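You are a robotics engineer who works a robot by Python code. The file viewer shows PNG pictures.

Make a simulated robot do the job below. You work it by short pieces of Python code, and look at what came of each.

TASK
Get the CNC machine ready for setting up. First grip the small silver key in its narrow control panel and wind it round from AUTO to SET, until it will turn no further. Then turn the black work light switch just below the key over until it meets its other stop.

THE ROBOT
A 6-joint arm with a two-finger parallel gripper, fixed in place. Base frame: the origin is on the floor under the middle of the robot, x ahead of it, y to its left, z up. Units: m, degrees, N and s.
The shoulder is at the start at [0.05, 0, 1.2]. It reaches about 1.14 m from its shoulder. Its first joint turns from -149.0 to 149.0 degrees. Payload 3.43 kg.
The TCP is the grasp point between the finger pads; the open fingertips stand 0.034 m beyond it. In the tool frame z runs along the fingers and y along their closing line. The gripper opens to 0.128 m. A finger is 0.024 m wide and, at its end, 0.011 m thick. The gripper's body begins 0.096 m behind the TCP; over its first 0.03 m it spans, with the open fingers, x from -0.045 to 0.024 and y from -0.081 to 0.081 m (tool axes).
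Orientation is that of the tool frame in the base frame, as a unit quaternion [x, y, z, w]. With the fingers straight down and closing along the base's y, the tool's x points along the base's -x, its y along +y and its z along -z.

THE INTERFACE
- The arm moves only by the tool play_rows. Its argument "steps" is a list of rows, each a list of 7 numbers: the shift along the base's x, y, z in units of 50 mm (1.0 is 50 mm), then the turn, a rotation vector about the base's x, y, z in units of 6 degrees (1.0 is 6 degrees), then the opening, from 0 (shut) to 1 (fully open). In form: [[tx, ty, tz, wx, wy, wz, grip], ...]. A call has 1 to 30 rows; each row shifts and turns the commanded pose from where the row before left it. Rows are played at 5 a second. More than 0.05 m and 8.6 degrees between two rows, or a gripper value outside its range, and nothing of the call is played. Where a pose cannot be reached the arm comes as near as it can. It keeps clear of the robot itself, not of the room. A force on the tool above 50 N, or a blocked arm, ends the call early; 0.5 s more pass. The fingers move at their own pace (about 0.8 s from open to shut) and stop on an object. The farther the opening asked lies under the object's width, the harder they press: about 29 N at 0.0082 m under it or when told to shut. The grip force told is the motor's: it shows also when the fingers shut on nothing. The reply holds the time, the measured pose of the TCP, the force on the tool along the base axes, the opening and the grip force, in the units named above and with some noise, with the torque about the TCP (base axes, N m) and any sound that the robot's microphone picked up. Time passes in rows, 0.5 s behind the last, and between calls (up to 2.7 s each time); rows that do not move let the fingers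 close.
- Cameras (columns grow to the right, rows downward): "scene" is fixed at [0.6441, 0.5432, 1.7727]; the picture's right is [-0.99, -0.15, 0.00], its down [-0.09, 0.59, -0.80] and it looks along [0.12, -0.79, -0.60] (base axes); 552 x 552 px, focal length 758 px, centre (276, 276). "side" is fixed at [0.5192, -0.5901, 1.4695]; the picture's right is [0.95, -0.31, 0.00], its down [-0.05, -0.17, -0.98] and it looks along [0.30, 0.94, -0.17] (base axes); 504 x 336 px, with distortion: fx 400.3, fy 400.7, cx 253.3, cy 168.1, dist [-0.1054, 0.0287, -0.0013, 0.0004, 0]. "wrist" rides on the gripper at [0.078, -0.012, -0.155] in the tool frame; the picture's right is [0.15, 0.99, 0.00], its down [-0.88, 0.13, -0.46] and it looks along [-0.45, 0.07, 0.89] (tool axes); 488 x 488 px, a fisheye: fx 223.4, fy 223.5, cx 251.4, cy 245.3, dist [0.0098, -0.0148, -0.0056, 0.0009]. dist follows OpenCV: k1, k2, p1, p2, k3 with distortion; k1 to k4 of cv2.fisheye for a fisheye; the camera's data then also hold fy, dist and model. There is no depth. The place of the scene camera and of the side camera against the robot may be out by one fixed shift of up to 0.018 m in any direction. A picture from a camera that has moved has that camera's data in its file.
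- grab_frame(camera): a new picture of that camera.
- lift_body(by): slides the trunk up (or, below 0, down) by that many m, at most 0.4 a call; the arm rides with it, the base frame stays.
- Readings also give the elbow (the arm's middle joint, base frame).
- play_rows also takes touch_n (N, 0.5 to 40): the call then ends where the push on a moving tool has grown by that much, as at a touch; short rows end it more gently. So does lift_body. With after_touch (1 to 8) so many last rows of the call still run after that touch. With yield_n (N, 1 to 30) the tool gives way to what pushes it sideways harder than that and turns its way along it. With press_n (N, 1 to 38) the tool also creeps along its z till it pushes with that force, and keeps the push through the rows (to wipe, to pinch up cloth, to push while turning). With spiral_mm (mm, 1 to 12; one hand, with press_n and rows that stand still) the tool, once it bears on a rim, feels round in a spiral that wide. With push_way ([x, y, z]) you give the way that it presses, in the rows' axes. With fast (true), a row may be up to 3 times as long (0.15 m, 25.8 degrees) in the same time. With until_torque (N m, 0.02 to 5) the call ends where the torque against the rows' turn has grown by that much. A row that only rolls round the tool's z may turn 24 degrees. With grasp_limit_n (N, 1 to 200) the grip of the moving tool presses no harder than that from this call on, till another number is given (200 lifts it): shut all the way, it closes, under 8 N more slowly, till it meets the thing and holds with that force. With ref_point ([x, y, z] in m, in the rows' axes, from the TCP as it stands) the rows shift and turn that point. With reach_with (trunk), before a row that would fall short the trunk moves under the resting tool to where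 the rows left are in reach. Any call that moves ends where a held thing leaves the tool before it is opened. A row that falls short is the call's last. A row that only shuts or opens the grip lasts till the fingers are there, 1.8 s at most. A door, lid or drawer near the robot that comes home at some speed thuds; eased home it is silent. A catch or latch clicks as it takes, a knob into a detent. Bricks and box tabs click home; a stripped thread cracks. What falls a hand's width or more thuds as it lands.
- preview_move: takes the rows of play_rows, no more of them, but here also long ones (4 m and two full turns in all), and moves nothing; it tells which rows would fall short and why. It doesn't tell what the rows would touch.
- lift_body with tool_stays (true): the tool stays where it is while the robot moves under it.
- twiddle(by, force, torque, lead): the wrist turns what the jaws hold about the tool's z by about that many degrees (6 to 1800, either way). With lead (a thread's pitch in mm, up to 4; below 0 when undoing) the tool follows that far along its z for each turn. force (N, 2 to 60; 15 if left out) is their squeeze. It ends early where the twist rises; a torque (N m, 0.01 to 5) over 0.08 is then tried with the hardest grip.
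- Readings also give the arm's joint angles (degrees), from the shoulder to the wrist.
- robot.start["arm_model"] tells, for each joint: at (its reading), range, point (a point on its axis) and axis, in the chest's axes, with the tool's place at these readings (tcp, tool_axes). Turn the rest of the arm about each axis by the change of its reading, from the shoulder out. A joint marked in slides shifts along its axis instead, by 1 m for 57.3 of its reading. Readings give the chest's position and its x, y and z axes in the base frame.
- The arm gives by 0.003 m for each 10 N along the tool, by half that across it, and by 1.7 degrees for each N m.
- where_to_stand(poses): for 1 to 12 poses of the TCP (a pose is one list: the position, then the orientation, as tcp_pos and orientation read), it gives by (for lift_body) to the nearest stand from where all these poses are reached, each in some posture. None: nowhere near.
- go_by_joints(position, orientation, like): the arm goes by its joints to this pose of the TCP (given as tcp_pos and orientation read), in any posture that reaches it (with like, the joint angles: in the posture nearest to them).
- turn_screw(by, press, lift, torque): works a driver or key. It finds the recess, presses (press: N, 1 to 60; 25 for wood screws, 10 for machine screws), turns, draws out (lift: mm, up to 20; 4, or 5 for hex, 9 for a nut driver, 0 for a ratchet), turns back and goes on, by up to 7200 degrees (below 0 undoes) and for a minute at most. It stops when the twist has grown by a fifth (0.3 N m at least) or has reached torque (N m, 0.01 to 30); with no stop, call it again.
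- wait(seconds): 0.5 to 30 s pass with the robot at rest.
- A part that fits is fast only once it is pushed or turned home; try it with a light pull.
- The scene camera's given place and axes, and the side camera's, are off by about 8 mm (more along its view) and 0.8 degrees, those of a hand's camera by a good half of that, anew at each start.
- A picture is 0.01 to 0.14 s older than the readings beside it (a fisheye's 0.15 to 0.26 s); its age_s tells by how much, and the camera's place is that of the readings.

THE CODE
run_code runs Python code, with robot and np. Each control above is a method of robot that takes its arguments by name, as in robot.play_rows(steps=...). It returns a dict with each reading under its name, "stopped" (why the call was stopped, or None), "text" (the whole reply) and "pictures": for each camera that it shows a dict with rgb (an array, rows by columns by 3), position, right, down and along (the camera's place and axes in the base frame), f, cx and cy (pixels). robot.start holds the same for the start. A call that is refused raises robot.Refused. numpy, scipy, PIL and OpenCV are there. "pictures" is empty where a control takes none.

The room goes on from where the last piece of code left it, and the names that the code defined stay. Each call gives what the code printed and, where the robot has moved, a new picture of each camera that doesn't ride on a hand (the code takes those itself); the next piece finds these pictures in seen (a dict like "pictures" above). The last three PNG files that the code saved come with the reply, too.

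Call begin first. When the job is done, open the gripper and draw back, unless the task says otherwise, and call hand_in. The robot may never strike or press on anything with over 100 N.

Request:
begin()

```text
The code runs in /workdir/runs/start0.
time: 0.0
tcp_pos: [0.8253, 0.0383, 1.1144]
orientation: [0.0, 1.0, 0.0, 0.0]
wrist_force: [0.1, -0.3, 0.3]
torque: [-0.01, 0.0, 0.04]
grip_width: 0.128
gripper_force: 0.0
joint angles: [-2.8, 101.7, 0.0, 15.6, 0.0, -101.7, 2.8]
elbow: [0.7269, 0.0319, 1.3414]
trunk travel left (down, up): [-0.675, 0.035]
chest position: [0.0011, 0.0004, 1.2007]
chest axes: [[1.0, 0.0, 0.0], [0.0, 1.0, 0.0], [0.0, 0.0, 1.0]]
at 0 s; pictures: scene, side
```

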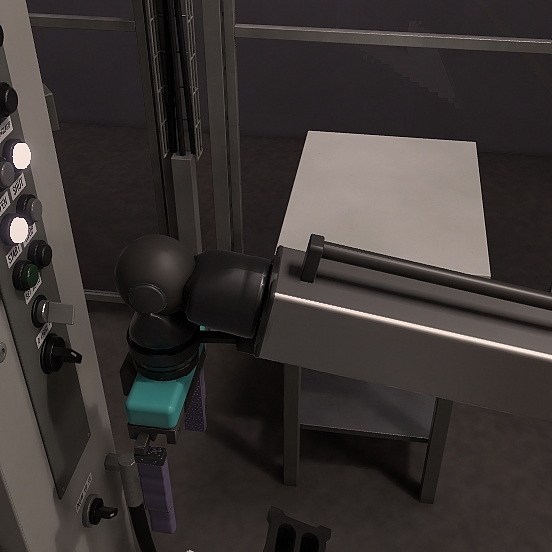

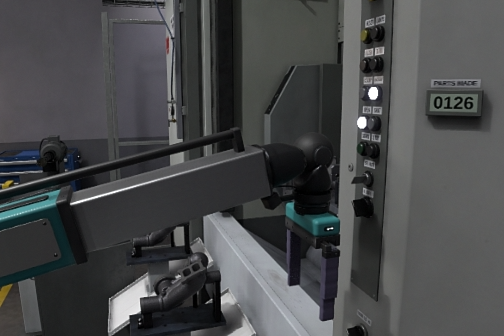

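```python
import pprint, cv2
from PIL import Image
s=robot.start
print({k:v for k,v in s.items() if k not in('pictures',)})
for k,p in s['pictures'].items():
    print(k,{a:b for a,b in p.items() if a!='rgb'})
def save(a,name,scale=1):
    im=Image.fromarray(a)
    if scale!=1: im=im.resize((int(im.width*scale),int(im.height*scale)),Image.LANCZOS)
    im.save(name)
save(s['pictures']['scene']['rgb'][230:420,0:140],'a.png',5)
save(s['pictures']['side']['rgb'][90:250,320:420],'b.png',6)
w=robot.grab_frame(camera='wrist')
print(w.keys(), {a:b for a,b in w['pictures']['wrist'].items() if a!='rgb'})
save(w['pictures']['wrist']['rgb'],'c.png',2)
```

```text
{'stopped': None, 'text': 'time: 0.0\ntcp_pos: [0.8253, 0.0383, 1.1144]\norientation: [0.0, 1.0, 0.0, 0.0]\nwrist_force: [0.1, -0.3, 0.3]\ntorque: [-0.01, 0.0, 0.04]\ngrip_width: 0.128\ngripper_force: 0.0\njoint angles: [-2.8, 101.7, 0.0, 15.6, 0.0, -101.7, 2.8]\nelbow: [0.7269, 0.0319, 1.3414]\ntrunk travel left (down, up): [-0.675, 0.035]\nchest position: [0.0011, 0.0004, 1.2007]\nchest axes: [[1.0, 0.0, 0.0], [0.0, 1.0, 0.0], [0.0, 0.0, 1.0]]', 'time': 0.0, 'tcp_pos': [0.8253, 0.0383, 1.1144], 'orientation': [0.0, 1.0, 0.0, 0.0], 'wrist_force': [0.1, -0.3, 0.3], 'torque': [-0.01, 0.0, 0.04], 'grip_width': 0.128, 'gripper_force': 0.0, 'joint angles': [-2.8, 101.7, 0.0, 15.6, 0.0, -101.7, 2.8], 'elbow': [0.7269, 0.0319, 1.3414], 'trunk travel left (down, up)': [-0.675, 0.035], 'chest position': [0.0011, 0.0004, 1.2007], 'chest axes': [[1.0, 0.0, 0.0], [0.0, 1.0, 0.0], [0.0, 0.0, 1.0]], 'arm_model': {'at': [-2.8, 101.67, 0.0, 15.62, 0.0, -101.67, 2.79], 'range': [[-147.0, 147.0], [38.0, 138.0], [0.0, 0.0], [0.0, 22.0], [-164.0, 164.0], [-115.0, 115.0], [-172.0, 172.0]], 'point': [[0.05, 0.0, -0.1298], [0.0501, 0.0, 0.0002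], [0.4413, 0.0191, 0.081], [0.7275, 0.0331, 0.1402], [0.7275, 0.0331, 0.1402], [0.8253, 0.0379, 0.1604], [0.8253, 0.0379, 0.0954]], 'axis': [[0.0, 0.0, -1.0], [0.0488, -0.9988, 0.0], [0.0, 0.0, 0.0], [0.9782, 0.0478, 0.2022], [0.9782, 0.0478, 0.2022], [0.0488, -0.9988, 0.0001], [0.0, -0.0001, -1.0]], 'slides': [False, False, False, True, False, False, False], 'tcp': [0.8253, 0.0379, -0.0856], 'tool_axes': [[-1.0, -0.0001, 0.0], [-0.0001, 1.0, -0.0001], [0.0, -0.0001, -1.0]]}}
scene {'position': array([0.6441, 0.5432, 1.7727]), 'right': array([-0.9886, -0.1506,  0.    ]), 'down': array([-0.0904,  0.5931, -0.8001]), 'along': array([ 0.1205, -0.7909, -0.5999]), 'f': 758.3, 'cx': 276.0, 'cy': 276.0, 'age_s': 0.036}
wrist {'position': array([0.7465, 0.0263, 1.2675]), 'right': array([-1.464e-01,  9.892e-01, -5.000e-04]), 'down': array([0.8802, 0.1304, 0.4562]), 'along': array([ 0.4514,  0.0664, -0.8898]), 'f': 223.4, 'cx': 251.4, 'cy': 245.3, 'fy': 223.5, 'dist': array([ 0.0098, -0.0148, -0.0056,  0.0009]), 'model': 'fisheye', 'age_s': 0.21}
side {'position': array([ 0.5192, -0.5901,  1.4695]), 'right': array([ 0.9512, -0.3086,  0.    ]), 'down': array([-0.0538, -0.1659, -0.9847]), 'along': array([ 0.3039,  0.9366, -0.1744]), 'f': 400.3, 'cx': 253.3, 'cy': 168.1, 'fy': 400.7, 'dist': array([-0.1054,  0.0287, -0.0013,  0.0004,  0.    ]), 'model': 'radial', 'age_s': 0.034}
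dict_keys(['stopped', 'text', 'taken', 'pictures']) {'position': array([0.7465, 0.0263, 1.2675]), 'right': array([-1.464e-01,  9.892e-01, -5.000e-04]), 'down': array([0.8802, 0.1304, 0.4562]), 'along': array([ 0.4514,  0.0664, -0.8898]), 'f': 223.4, 'cx': 251.4, 'cy': 245.3, 'fy': 223.5, 'dist': array([ 0.0098, -0.0148, -0.0056,  0.0009]), 'model': 'fisheye', 'age_s': 0.21}
at 0 s; pictures: a.png, b.png, c.png
```

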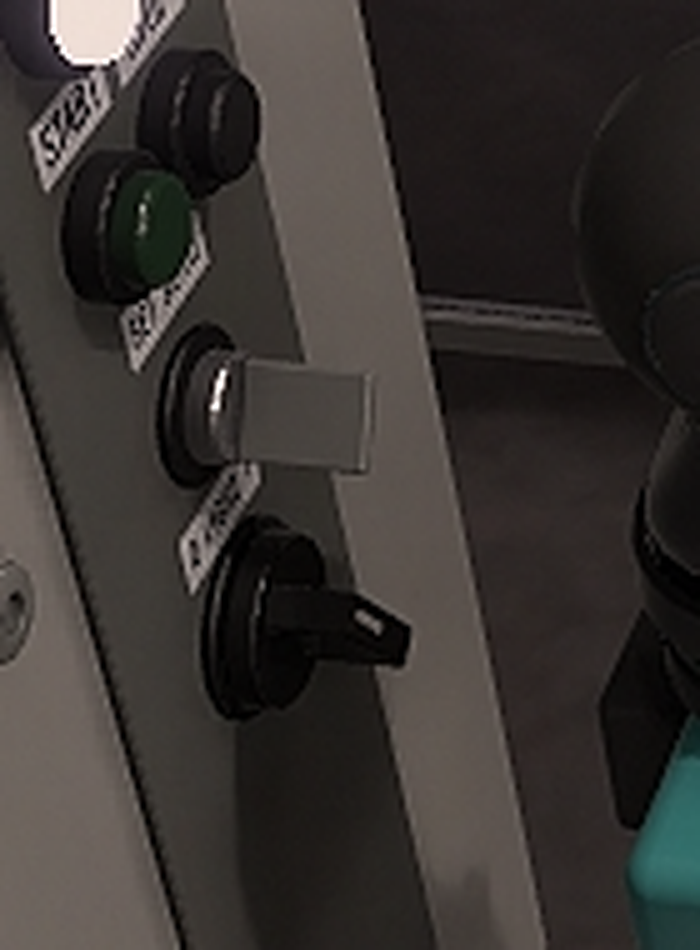

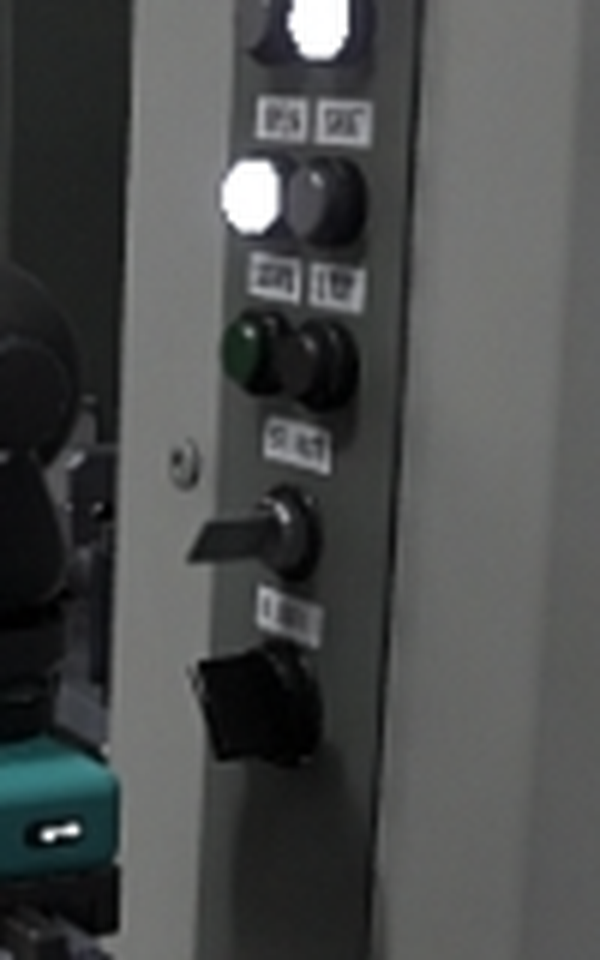

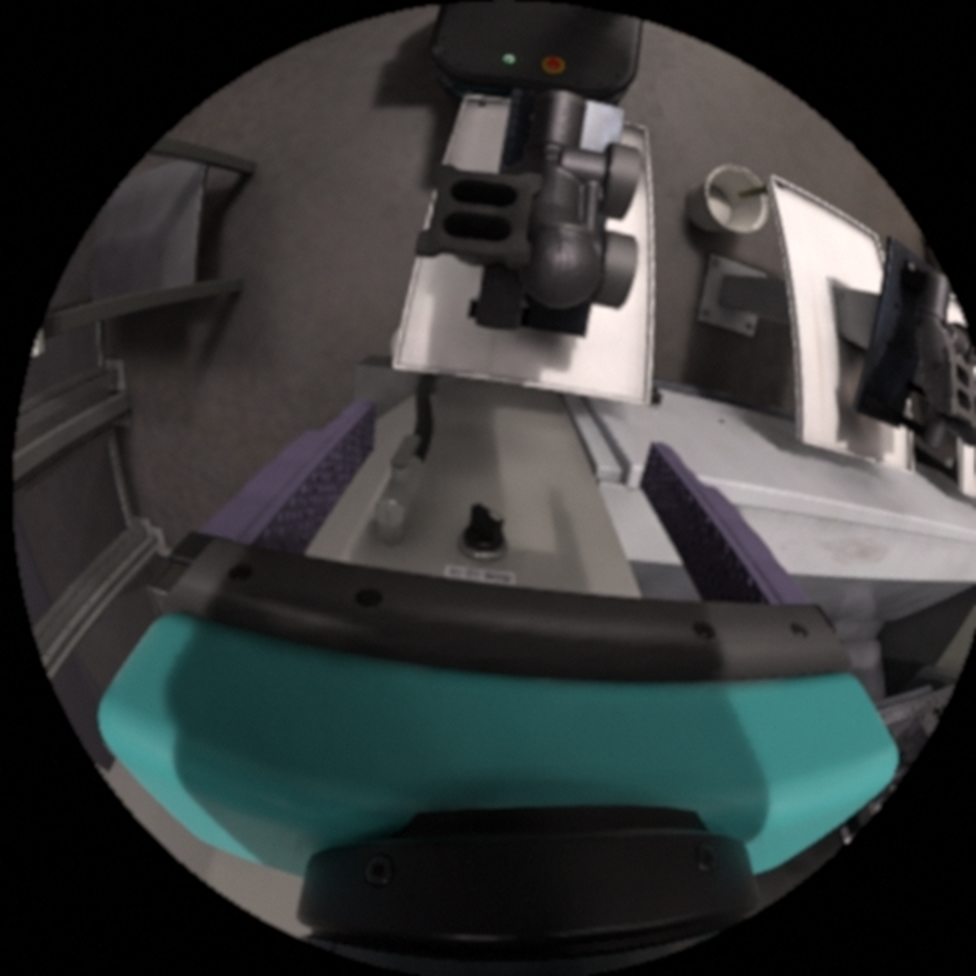

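```python
from scipy.spatial.transform import Rotation as Rot
def ray(p,u,v):
    m=p.get('model')
    K=np.array([[p['f'],0,p['cx']],[0,p.get('fy',p['f']),p['cy']],[0,0,1.]])
    pt=np.array([[[u,v]]],float)
    if m=='fisheye': x,y=cv2.fisheye.undistortPoints(pt,K,np.array(p['dist'],float))[0,0]
    elif m=='radial': x,y=cv2.undistortPoints(pt,K,np.array(p['dist'],float))[0,0]
    else: x,y=(u-p['cx'])/p['f'],(v-p['cy'])/p['f']
    d=x*np.array(p['right'])+y*np.array(p['down'])+np.array(p['along'])
    return np.array(p['position'],float),d/np.linalg.norm(d)
def proj(p,X):
    X=np.atleast_2d(X)-np.array(p['position'])
    c=np.stack([X@p['right'],X@p['down'],X@p['along']],1)
    K=np.array([[p['f'],0,p['cx']],[0,p.get('fy',p['f']),p['cy']],[0,0,1.]])
    m=p.get('model')
    if m=='fisheye': return cv2.fisheye.projectPoints(c[None],np.zeros(3),np.zeros(3),K,np.array(p['dist'],float))[0][0]
    return cv2.projectPoints(c,np.zeros(3),np.zeros(3),K,np.array(p.get('dist',np.zeros(5)),float))[0][:,0]
def tri(rs):
    A=np.zeros((3,3));b=np.zeros(3)
    for o,d in rs:
        M=np.eye(3)-np.outer(d,d);A+=M;b+=M@o
    X=np.linalg.solve(A,b)
    return X,[np.linalg.norm(np.cross(X-o,d)) for o,d in rs]
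np.set_printoptions(precision=4,suppress=True)
sc=s['pictures']['scene'];sd=s['pictures']['side']
def S(x,y): return ray(sc,x/5-.4,230+y/5-.4)
def D(x,y): return ray(sd,320+x/6-.4,90+y/6-.4)
for n,a,b in [('keytip',(370,422),(197,542)),('keybase',(235,408),(268,535)),('green',(155,228),(240,352)),('black',(232,130),(297,365)),('swtip',(390,630),(205,712)),('lab1',(165,300),(297,447)),('lab2',(220,525),(290,615)),('screw',(8,610),(183,463))]:
    print(n,tri([S(*a),D(*b)]))
```

```text
keytip (array([0.9126, 0.0337, 1.3207]), [np.float64(0.00022963453392064112), np.float64(0.00022963453392091994)])
keybase (array([0.9386, 0.0343, 1.3211]), [np.float64(5.939828029892286e-05), np.float64(5.939828029885001e-05)])
green (array([0.9361, 0.051 , 1.3761]), [np.float64(0.0002823937905587644), np.float64(0.00028239379055856656)])
black (array([0.9353, 0.0195, 1.3756]), [np.float64(0.0008293559935003785), np.float64(0.0008293559935000965)])
swtip (array([0.9179, 0.0329, 1.2666]), [np.float64(0.00024059011602020882), np.float64(0.00024059011601972724)])
lab1 (array([0.9473, 0.0352, 1.3474]), [np.float64(0.001076638476092812), np.float64(0.0010766384760929816)])
lab2 (array([0.9476, 0.0354, 1.2936]), [np.float64(0.0017452786627952326), np.float64(0.0017452786627950598)])
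screw (array([0.9495, 0.1032, 1.3315]), [np.float64(0.0004269945437239839), np.float64(0.00042699454372385336)])
at 0 s; pictures: none, as the robot has not moved
```

```python
wp=w['pictures']['wrist']
print('flange',tri([ray(sc,298,535),ray(wp,240,104)]))
print(robot.where_to_stand(poses=[[0.81,0.034,1.32,*Rot.from_matrix(np.array([[0,0,-1],[0,1,0],[1,0,0]]).T).as_quat()]])['text'])
rows=[[-0.98,0,0,0,0,0,1]]*5
print(robot.preview_move(steps=rows)['text'])
```

```text
flange (array([0.7012, 0.005 , 0.9786]), [np.float64(0.0018470636942360555), np.float64(0.0018470636942360993)])
by: 0.0
would fall short: row 2, 3, 4, 5 (row 2: the arm would meet the robot's body; short by 0.017 m and 0.0 degrees; no clear posture reaches the last pose from here; with reach_with the robot looks for a place from which the rows are in reach)
at 0 s; pictures: scene, side
```

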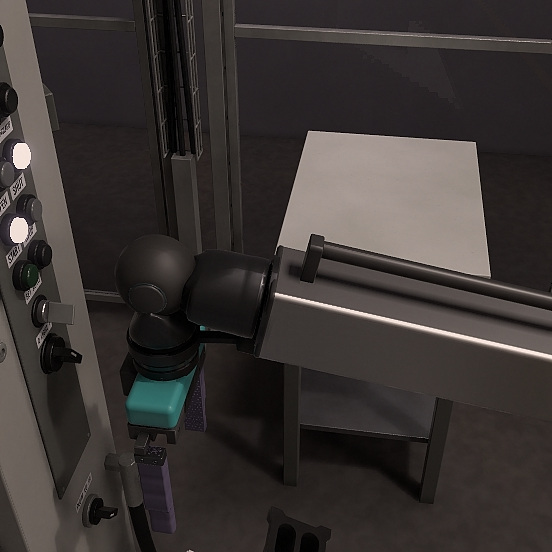

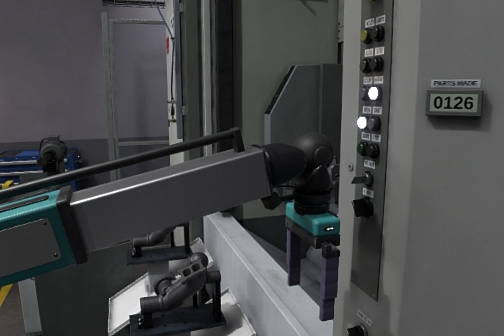

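```python
cur={'p':np.array(s['tcp_pos']),'R':Rot.from_quat(s['orientation'])}
def rows_through(p0,R0,wps,grip,maxd=0.03,maxa=6.0):
    rows=[]
    for p1,R1 in wps:
        dp=np.array(p1)-p0; rv=np.degrees((R1*R0.inv()).as_rotvec())
        n=max(1,int(np.ceil(max(np.linalg.norm(dp)/maxd,np.linalg.norm(rv)/maxa)-1e-6)))
        rows+= [[*(dp/n/0.05),*(rv/n/6),grip]]*n
        p0=np.array(p1);R0=R1
    return [[float(x) for x in r] for r in rows]
R0=cur['R']
wps=[]
for pit,wx,wz in [(0,0.79,1.36),(6,0.765,1.36),(12,0.745,1.36),(18,0.725,1.36),(24,0.705,1.36),(30,0.685,1.36),(36,0.665,1.355),(42,0.645,1.35),(48,0.628,1.345),(54,0.612,1.34),(60,0.598,1.335),(66,0.587,1.33),(72,0.578,1.325),(78,0.572,1.321),(84,0.57,1.321),(90,0.57,1.321)]:
    R=Rot.from_euler('y',-pit,degrees=True)*R0
    p=np.array([wx,0.036,wz])+R.apply([0,0,0.246])
    wps.append((p,R)); print(pit,p,p+R.apply([0,0,0.034]))
rows=rows_through(cur['p'],R0,wps,1.0,0.04,6.1)
print(len(rows),robot.preview_move(steps=rows)['text'])
```

```text
0 [0.79  0.036 1.114] [0.79  0.036 1.08 ]
6 [0.7907 0.036  1.1153] [0.7943 0.036  1.0815]
12 [0.7961 0.036  1.1194] [0.8032 0.036  1.0861]
18 [0.801 0.036 1.126] [0.8115 0.036  1.0937]
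24 [0.8051 0.036  1.1353] [0.8189 0.036  1.1042]
30 [0.808 0.036 1.147] [0.825  0.036  1.1175]
36 [0.8096 0.036  1.156 ] [0.8296 0.036  1.1285]
42 [0.8096 0.036  1.1672] [0.8324 0.036  1.1419]
48 [0.8108 0.036  1.1804] [0.8361 0.036  1.1576]
54 [0.811  0.036  1.1954] [0.8385 0.036  1.1754]
60 [0.811 0.036 1.212] [0.8405 0.036  1.195 ]
66 [0.8117 0.036  1.2299] [0.8428 0.036  1.2161]
72 [0.812 0.036 1.249] [0.8443 0.036  1.2385]
78 [0.8126 0.036  1.2699] [0.8459 0.036  1.2628]
84 [0.8147 0.036  1.2953] [0.8485 0.036  1.2917]
90 [0.816 0.036 1.321] [0.85  0.036 1.321]
16 every row is in reach
at 0 s; pictures: scene, side
```

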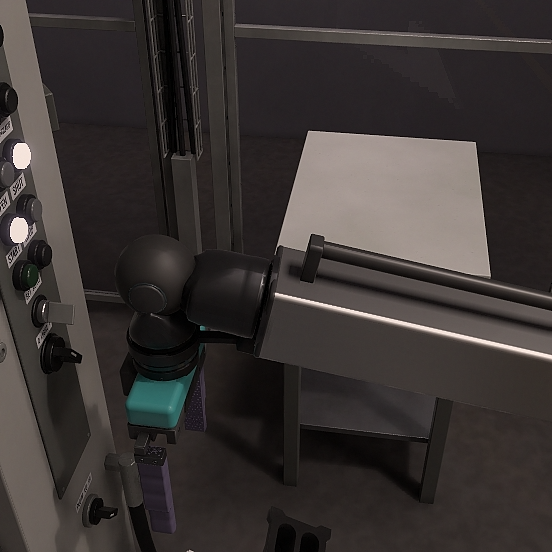

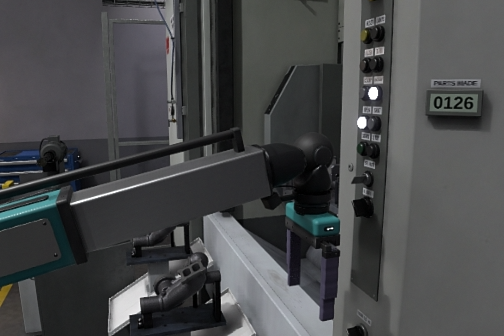

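```python
last=None
def upd(r,show=True):
    global last
    last=r
    if show: print(r['text'])
    return r
r=upd(robot.play_rows(steps=rows))
cmd={'p':wps[-1][0].copy(),'R':wps[-1][1]}
def wrist(name='w.png',scale=2,crop=None):
    p=robot.grab_frame(camera='wrist')['pictures']['wrist']
    a=p['rgb'] if crop is None else p['rgb'][crop[1]:crop[3],crop[0]:crop[2]]
    save(a,name,scale); return p
w1=wrist()
```

```text
time: 3.8
tcp_pos: [0.8159, 0.0373, 1.3209]
orientation: [-0.001, 0.708, 0.001, 0.706]
wrist_force: [-0.4, -0.2, -0.1]
torque: [-0.01, 0.0, 0.04]
grip_width: 0.128
gripper_force: 0.1
joint angles: [-4.0, 103.1, 0.0, 0.9, -16.7, -13.8, 16.2]
elbow: [0.4764, 0.0294, 1.298]
joints allow a turn about the tool's z of: [160.0, -190.0]
trunk travel left (down, up): [-0.675, 0.035]
chest position: [0.0011, 0.0004, 1.2007]
chest axes: [[1.0, 0.0, 0.0001], [0.0, 1.0, 0.0], [-0.0001, 0.0, 1.0]]
at 4 s; pictures: scene, side, w.png
```

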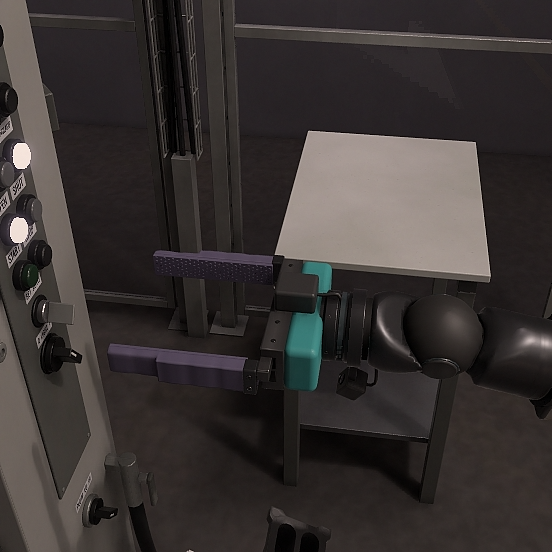

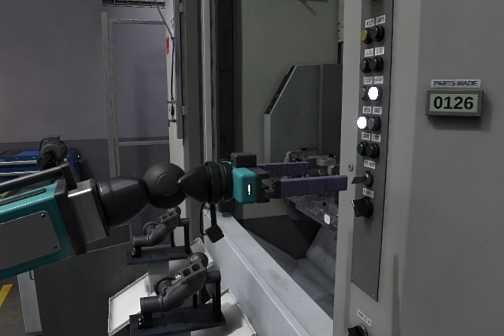

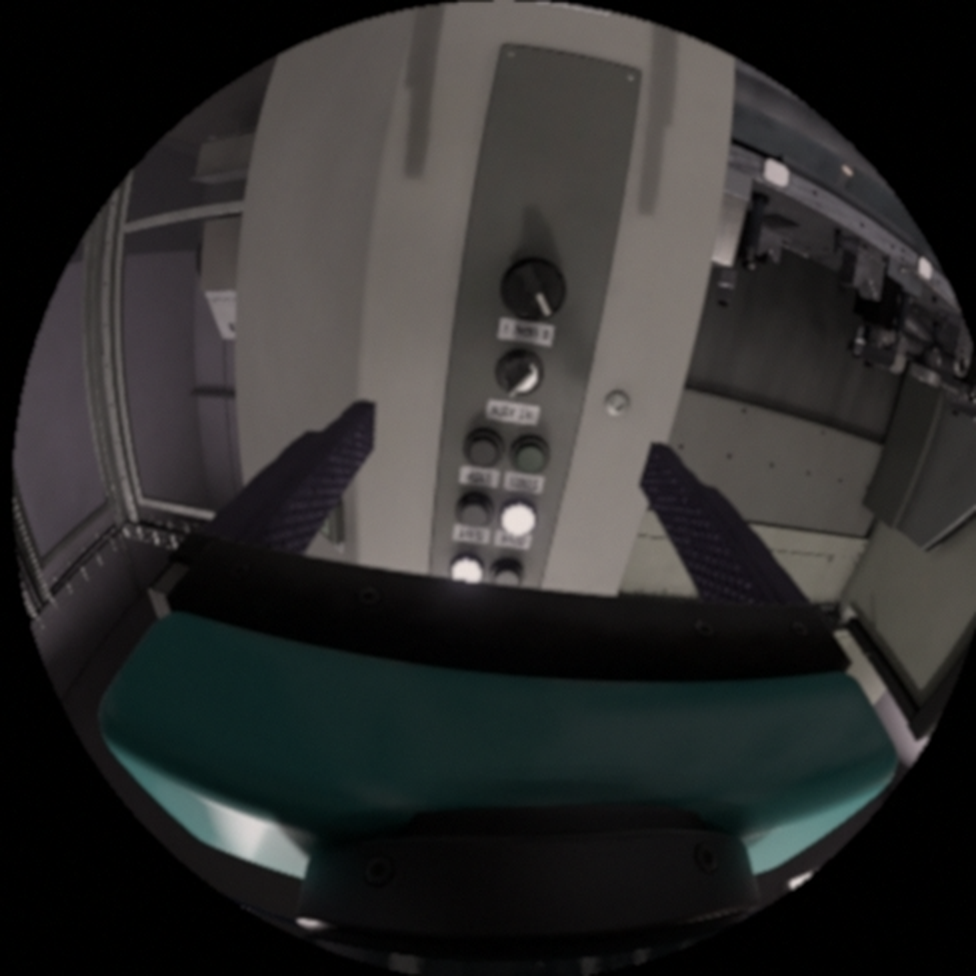

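```python
def grab(cam,n=4):
    ps=[robot.grab_frame(camera=cam)['pictures'][cam] for i in range(n)]
    p=dict(ps[-1]); p['rgb']=np.mean([q['rgb'].astype(float) for q in ps],0).round().astype(np.uint8); return p
def rect(p,x,yc,zc,hw,hh,res=0.0002,gam=0.7,grid=True):
    ys=np.arange(yc+hw,yc-hw,-res); zs=np.arange(zc+hh,zc-hh,-res)
    Y,Z=np.meshgrid(ys,zs)
    uv=proj(p,np.stack([np.full(Y.size,x),Y.ravel(),Z.ravel()],1)).reshape(*Y.shape,2).astype(np.float32)
    a=cv2.remap(p['rgb'],uv[...,0],uv[...,1],cv2.INTER_CUBIC)
    a=(255*(a/255.)**gam).astype(np.uint8)
    if grid:
        for y in np.arange(np.ceil((yc-hw)*100)/100,yc+hw,0.01):
            c=int(round((yc+hw-y)/res)); cv2.line(a,(c,0),(c,8),(255,255,0),1); cv2.putText(a,'%d'%round(y*1000),(c-8,20),0,0.35,(255,255,0))
        for z in np.arange(np.ceil((zc-hh)*100)/100,zc+hh,0.01):
            c=int(round((zc+hh-z)/res)); cv2.line(a,(0,c),(8,c),(255,255,0),1); cv2.putText(a,'%d'%round(z*1000),(10,c+4),0,0.35,(255,255,0))
    return a
w1=grab('wrist');sc1=grab('scene');sd1=grab('side')
print({a:b for a,b in w1.items() if a!='rgb'})
save(np.hstack([rect(q,0.9475,0.035,1.32,0.05,0.09) for q in (w1,sc1,sd1)]),'a.png')
save(w1['rgb'][115:245,215:305],'b.png',8)
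```

```text
{'position': array([0.6607, 0.0263, 1.2423]), 'right': array([-0.0002,  0.9893, -0.1461]), 'down': array([-0.4548,  0.13  ,  0.8811]), 'along': array([0.8905, 0.0666, 0.45  ]), 'f': 223.4, 'cx': 251.4, 'cy': 245.3, 'fy': 223.5, 'dist': array([ 0.0098, -0.0148, -0.0056,  0.0009]), 'model': 'fisheye', 'age_s': 0.195}
at 4 s; pictures: a.png, b.png
```

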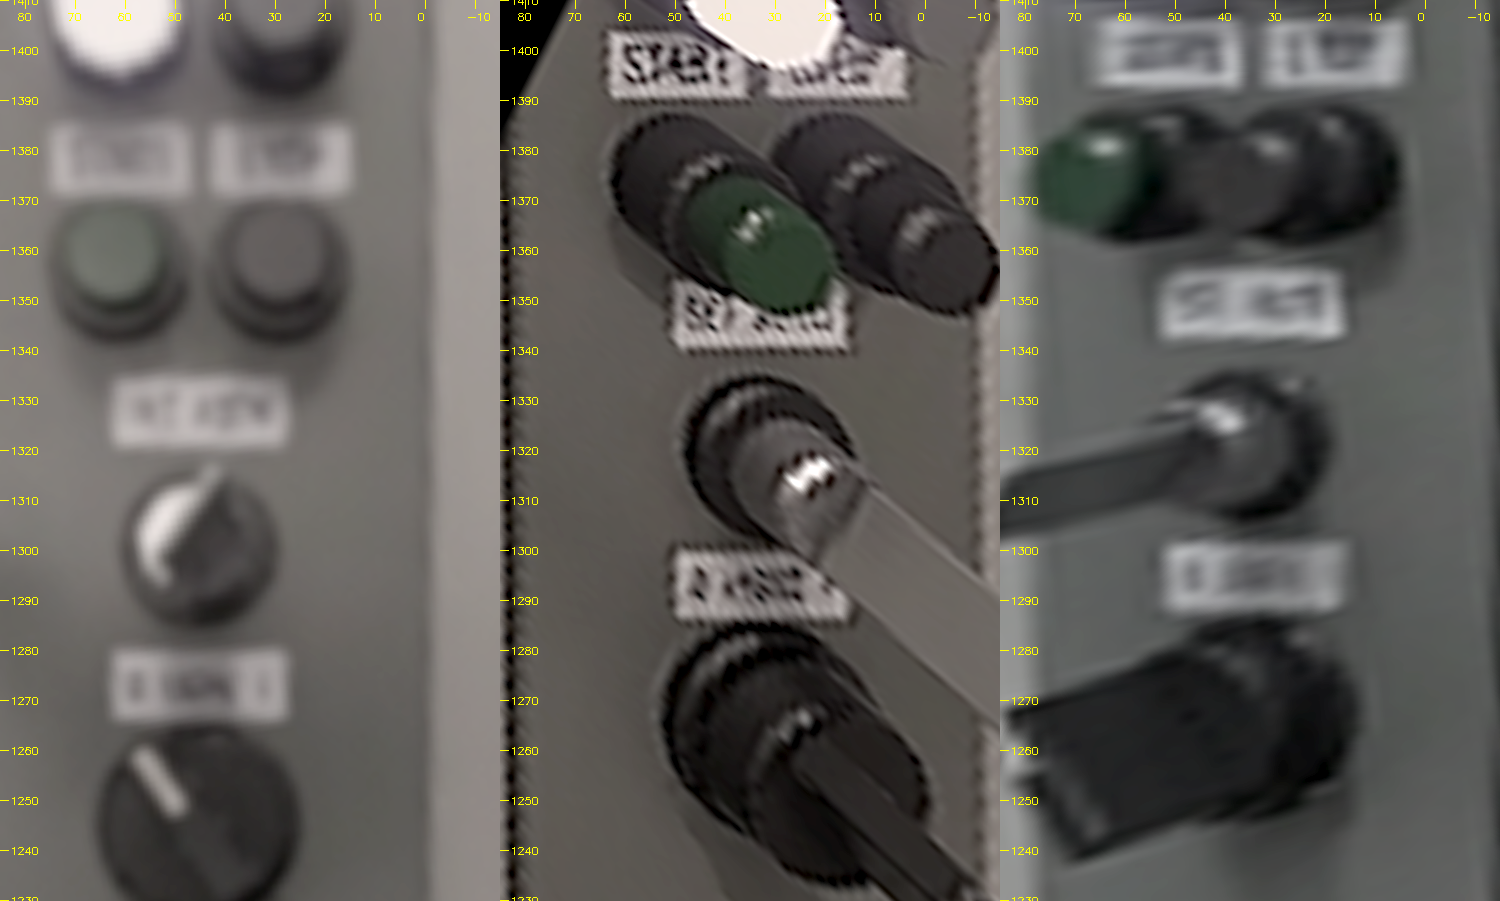

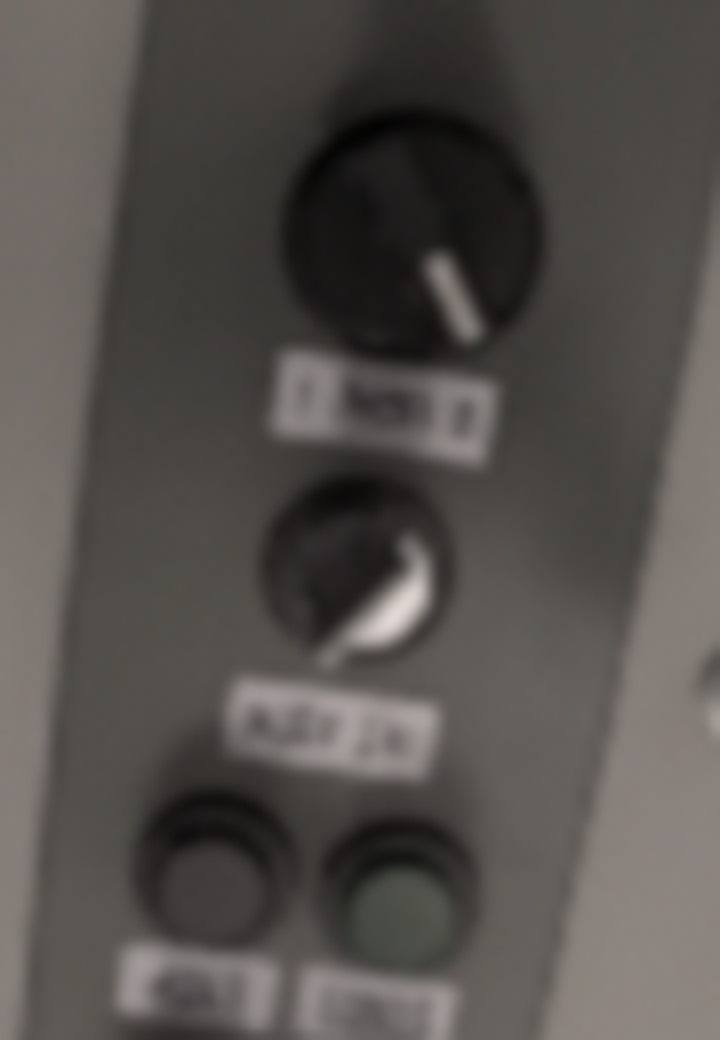

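```python
def toolpts(r,pts):
    return np.array(r['tcp_pos'])+Rot.from_quat(r['orientation']).apply(pts)
def overlay(p,X,box,scale,gam=0.7):
    a=p['rgb'][box[1]:box[3],box[0]:box[2]]
    a=cv2.resize(a,None,fx=scale,fy=scale,interpolation=cv2.INTER_CUBIC)
    a=(255*(a/255.)**gam).astype(np.uint8)
    if X is not None:
      for u,v in proj(p,X):
        cv2.circle(a,(int(round((u-box[0]+.5)*scale-.5)),int(round((v-box[1]+.5)*scale-.5))),2,(255,0,0),-1)
    return a
def tips(g): return np.array([[sx*0.012,sy*(g/2+t),0.034] for sx in(-1,1) for sy in (-1,1) for t in (0,0.011)])
X=toolpts(last,tips(0.128))
save(overlay(sc1,X,(90,230,240,400),6),'a.png')
save(overlay(sd1,X,(280,145,380,210),10),'b.png')
save(overlay(w1,X,(150,170,370,280),6),'c.png')
```

```text
at 4 s; pictures: a.png, b.png, c.png
```

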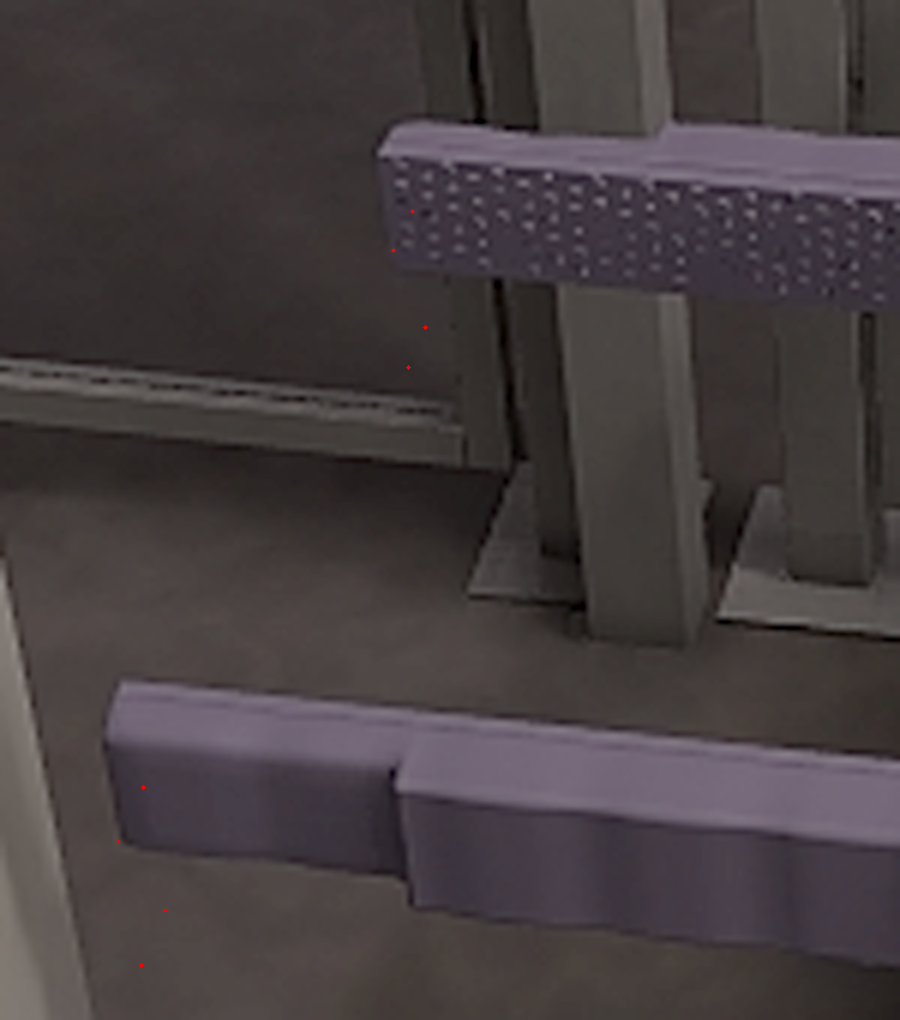

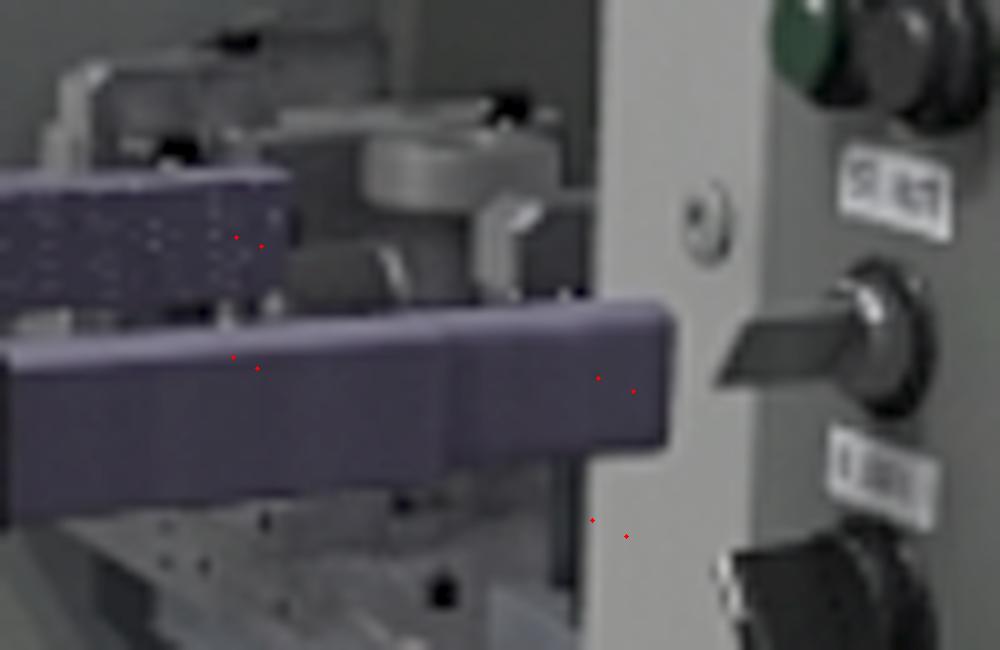

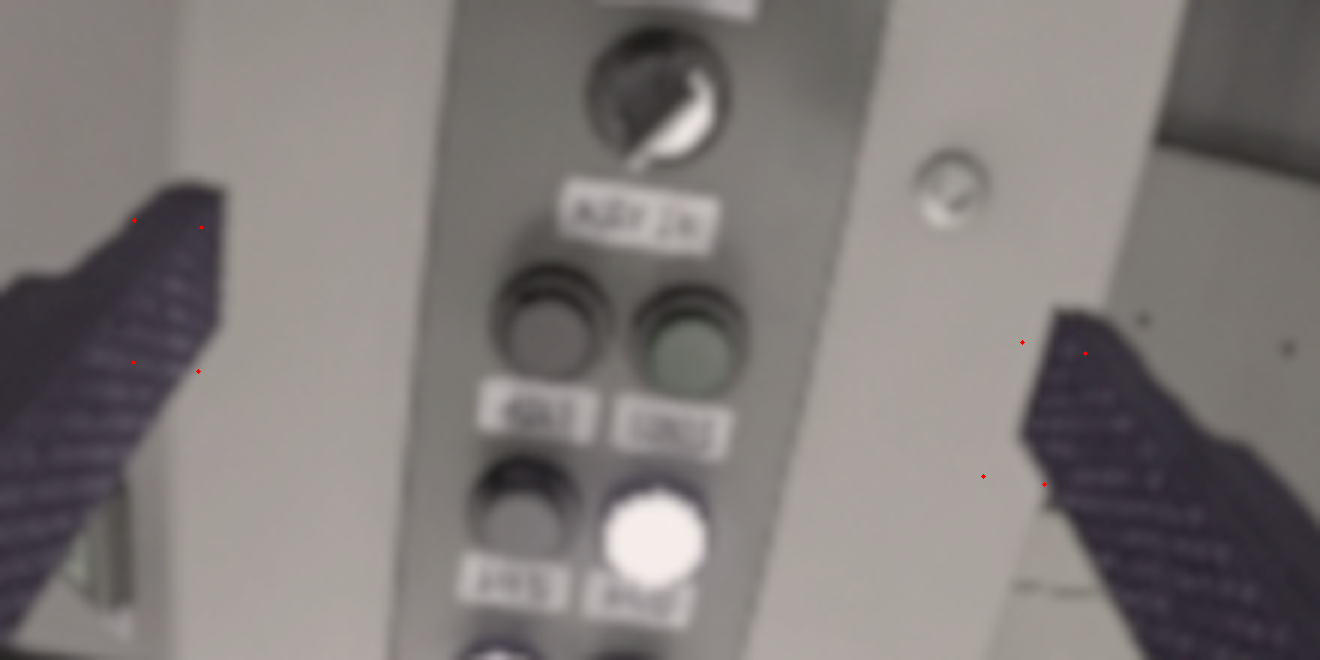

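```python
Rlev=Rot.from_euler('y',-90,degrees=True)*Rot.from_quat([0,1,0,0])
def Rroll(a): return Rot.from_euler('x',a,degrees=True)*Rlev   # +a = clockwise as the robot sees the panel
def go(p=None,R=None,grip=None,maxd=0.03,maxa=7.5,show=False,hold=0,**kw):
    p=cmd['p'] if p is None else np.array(p,float); R=cmd['R'] if R is None else R
    if grip is None: grip=cmd.get('g',1.0)
    rows=rows_through(cmd['p'],cmd['R'],[(p,R)],grip,maxd,maxa)+[[0,0,0,0,0,0,grip]]*hold
    r=upd(robot.play_rows(steps=rows,**kw),show)
    cmd['g']=grip
    if r['stopped']:
        print('STOPPED',r['stopped']); cmd['p']=np.array(r['tcp_pos']);cmd['R']=Rot.from_quat(r['orientation'])
    else: cmd['p']=p.copy();cmd['R']=R
    e=np.array(r['tcp_pos'])-p; ea=np.degrees((Rot.from_quat(r['orientation'])*R.inv()).as_rotvec())
    print('pos',r['tcp_pos'],'err',e*1000,ea.round(1),'F',r['wrist_force'],'T',r['torque'],'w',r['grip_width'],r['gripper_force'],r['joint angles'])
    return r
views=[dict(r=last,w=w1,sc=sc1,sd=sd1,g=0.128)]
def snap():
    r=upd(robot.wait(seconds=0.5),False)
    v=dict(r=r,w=grab('wrist'),sc=grab('scene',3),sd=grab('side',3),g=r['grip_width']); views.append(v); return v
for p,a in [((0.84,0.038,1.37),0),((0.84,0.038,1.31),-60),((0.84,0.038,1.31),-130),((0.84,0.038,1.31),60),((0.84,0.038,1.31),130)]:
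    if abs(a)>100 or cmd['R'] is None: pass
    a0=np.degrees((cmd['R']*Rlev.inv()).as_rotvec()[0])
    if abs(a-a0)>150: go(p,Rroll((a+a0)/2))
    r=go(p,Rroll(a))
    if r['stopped']: break
    snap()
save(np.vstack([np.hstack([v['w']['rgb'] for v in views[i:i+3]]) for i in (0,3)]),'a.png')
```

```text
pos [0.8392, 0.041, 1.3696] err [-0.8  3.  -0.4] [0.  0.3 0.2] F [0.3, 0.1, -0.7] T [0.0, 0.01, -0.03] w 0.128 0.1 [-4.2, 107.4, 0.0, 3.0, -13.3, -18.1, 12.7]
pos [0.8398, 0.0376, 1.309] err [-0.2 -0.4 -1. ] [0.1 0.1 0.1] F [-0.2, 0.8, 0.0] T [-0.02, 0.03, 0.0] w 0.128 0.0 [-3.9, 101.3, 0.0, 2.0, -18.8, -11.9, -41.5]
pos [0.8401, 0.0375, 1.3092] err [ 0.1 -0.5 -0.8] [-0.2 -0.1  0.1] F [0.3, 0.2, -0.3] T [-0.02, 0.01, -0.01] w 0.128 0.0 [-3.9, 101.3, 0.0, 2.1, -19.3, -11.9, -111.2]
pos [0.8394, 0.0368, 1.3091] err [-0.6 -1.2 -0.9] [0.3 0.  0.2] F [0.1, 0.3, -0.5] T [0.0, 0.01, 0.03] w 0.128 0.0 [-3.8, 101.4, 0.0, 2.1, -18.3, -12.1, -16.8]
pos [0.8385, 0.0369, 1.3102] err [-1.5 -1.1  0.2] [ 0.2  0.1 -0. ] F [-0.8, 0.3, -0.5] T [-0.01, -0.01, 0.0] w 0.128 0.1 [-4.0, 101.5, 0.0, 2.1, -19.1, -12.3, 79.0]
pos [0.8382, 0.0369, 1.3103] err [-1.8 -1.1  0.3] [ 0.1 -0.2 -0.1] F [0.1, 0.2, 0.4] T [0.0, 0.01, -0.04] w 0.128 0.0 [-3.9, 101.4, 0.0, 2.0, -19.3, -11.9, 149.1]
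at 20 s; pictures: scene, side, a.png
```

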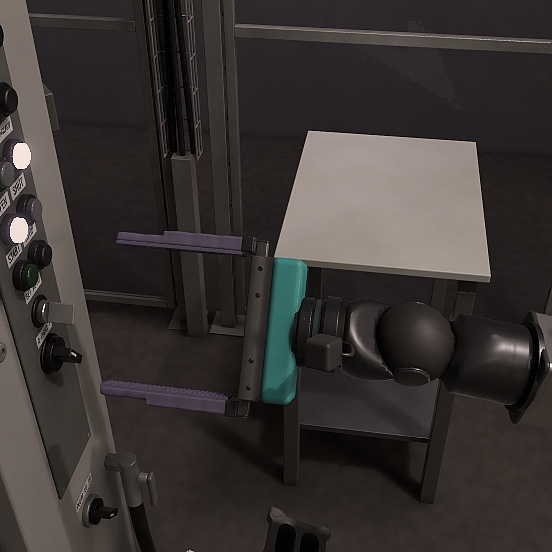

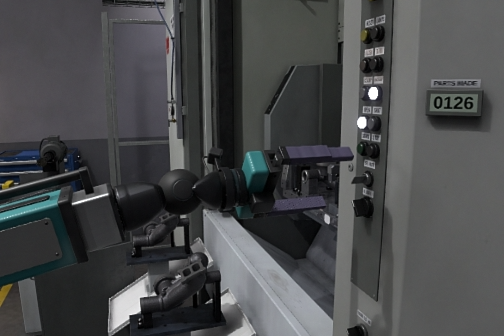

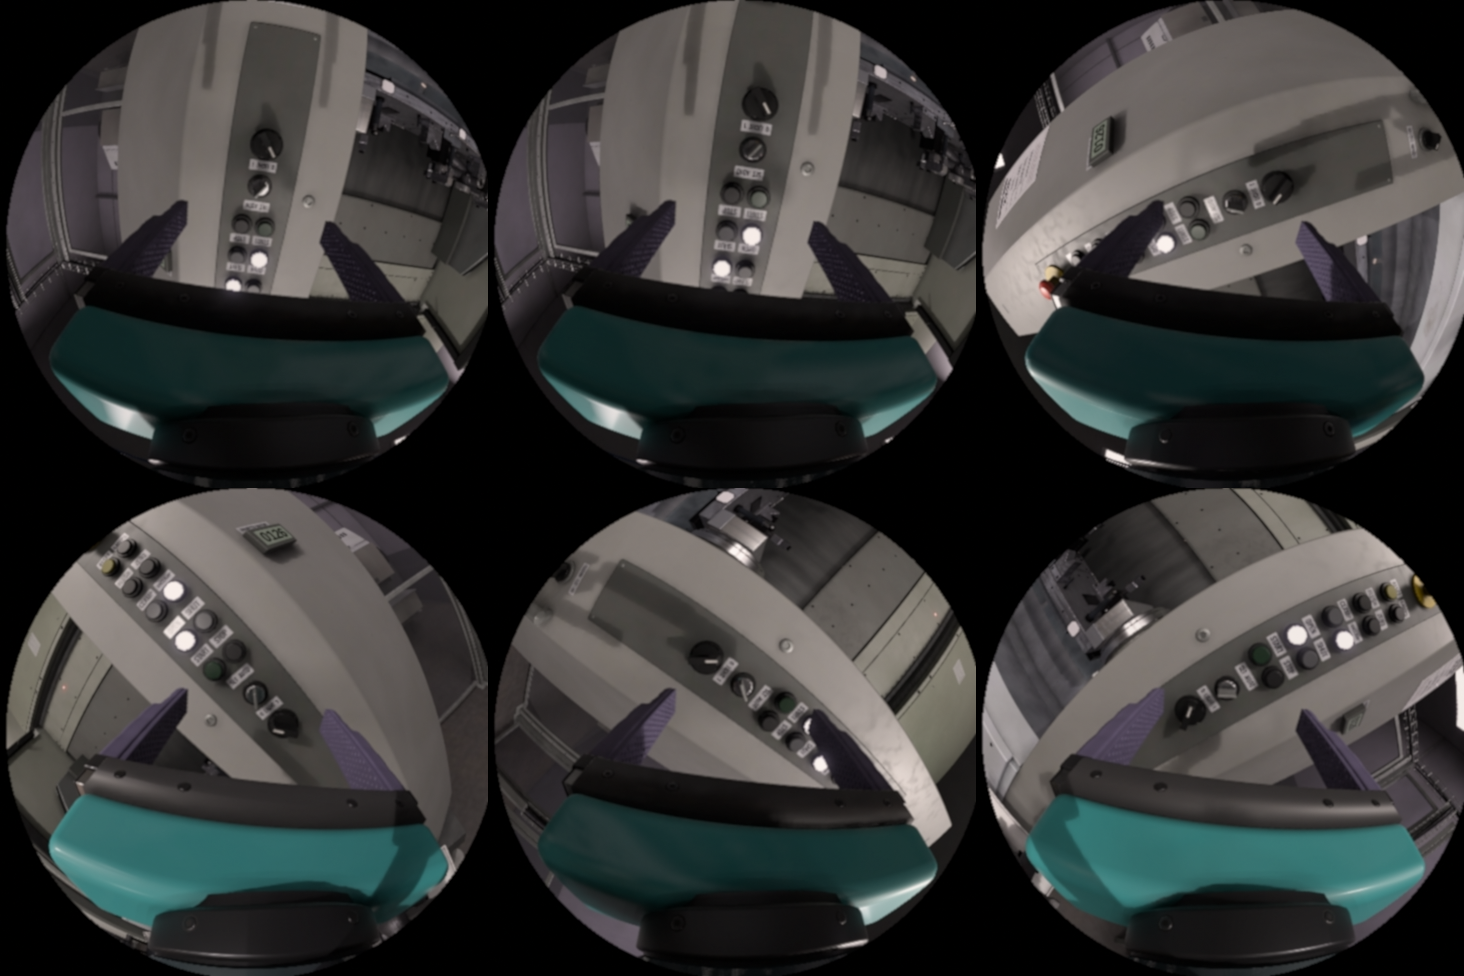

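```python
ims=[rect(v['w'],0.945,0.05,1.31,0.07,0.10,res=0.0003) for v in views]
print(ims[0].shape)
save(np.hstack(ims[:3]),'a.png');save(np.hstack(ims[3:]),'b.png')
for v in views: print(v['r']['tcp_pos'],v['r']['orientation'],v['w']['position'])
```

```text
(667, 467, 3)
[0.8159, 0.0373, 1.3209] [-0.001, 0.708, 0.001, 0.706] [0.6607 0.0263 1.2423]
[0.839, 0.0406, 1.3695] [-0.002, 0.708, 0.001, 0.706] [0.6851 0.0277 1.2902]
[0.8397, 0.0376, 1.3089] [-0.354, 0.612, -0.353, 0.613] [ 0.6842 -0.0352  1.2795]
[0.84, 0.0376, 1.3093] [0.641, -0.298, 0.641, -0.299] [ 0.6857 -0.0154  1.3671]
[0.8384, 0.0367, 1.3103] [0.354, 0.612, 0.355, 0.611] [0.6839 0.0998 1.2594]
[0.8382, 0.0367, 1.3103] [0.64, 0.298, 0.642, 0.299] [0.684  0.1043 1.3494]
at 20 s; pictures: a.png, b.png
```

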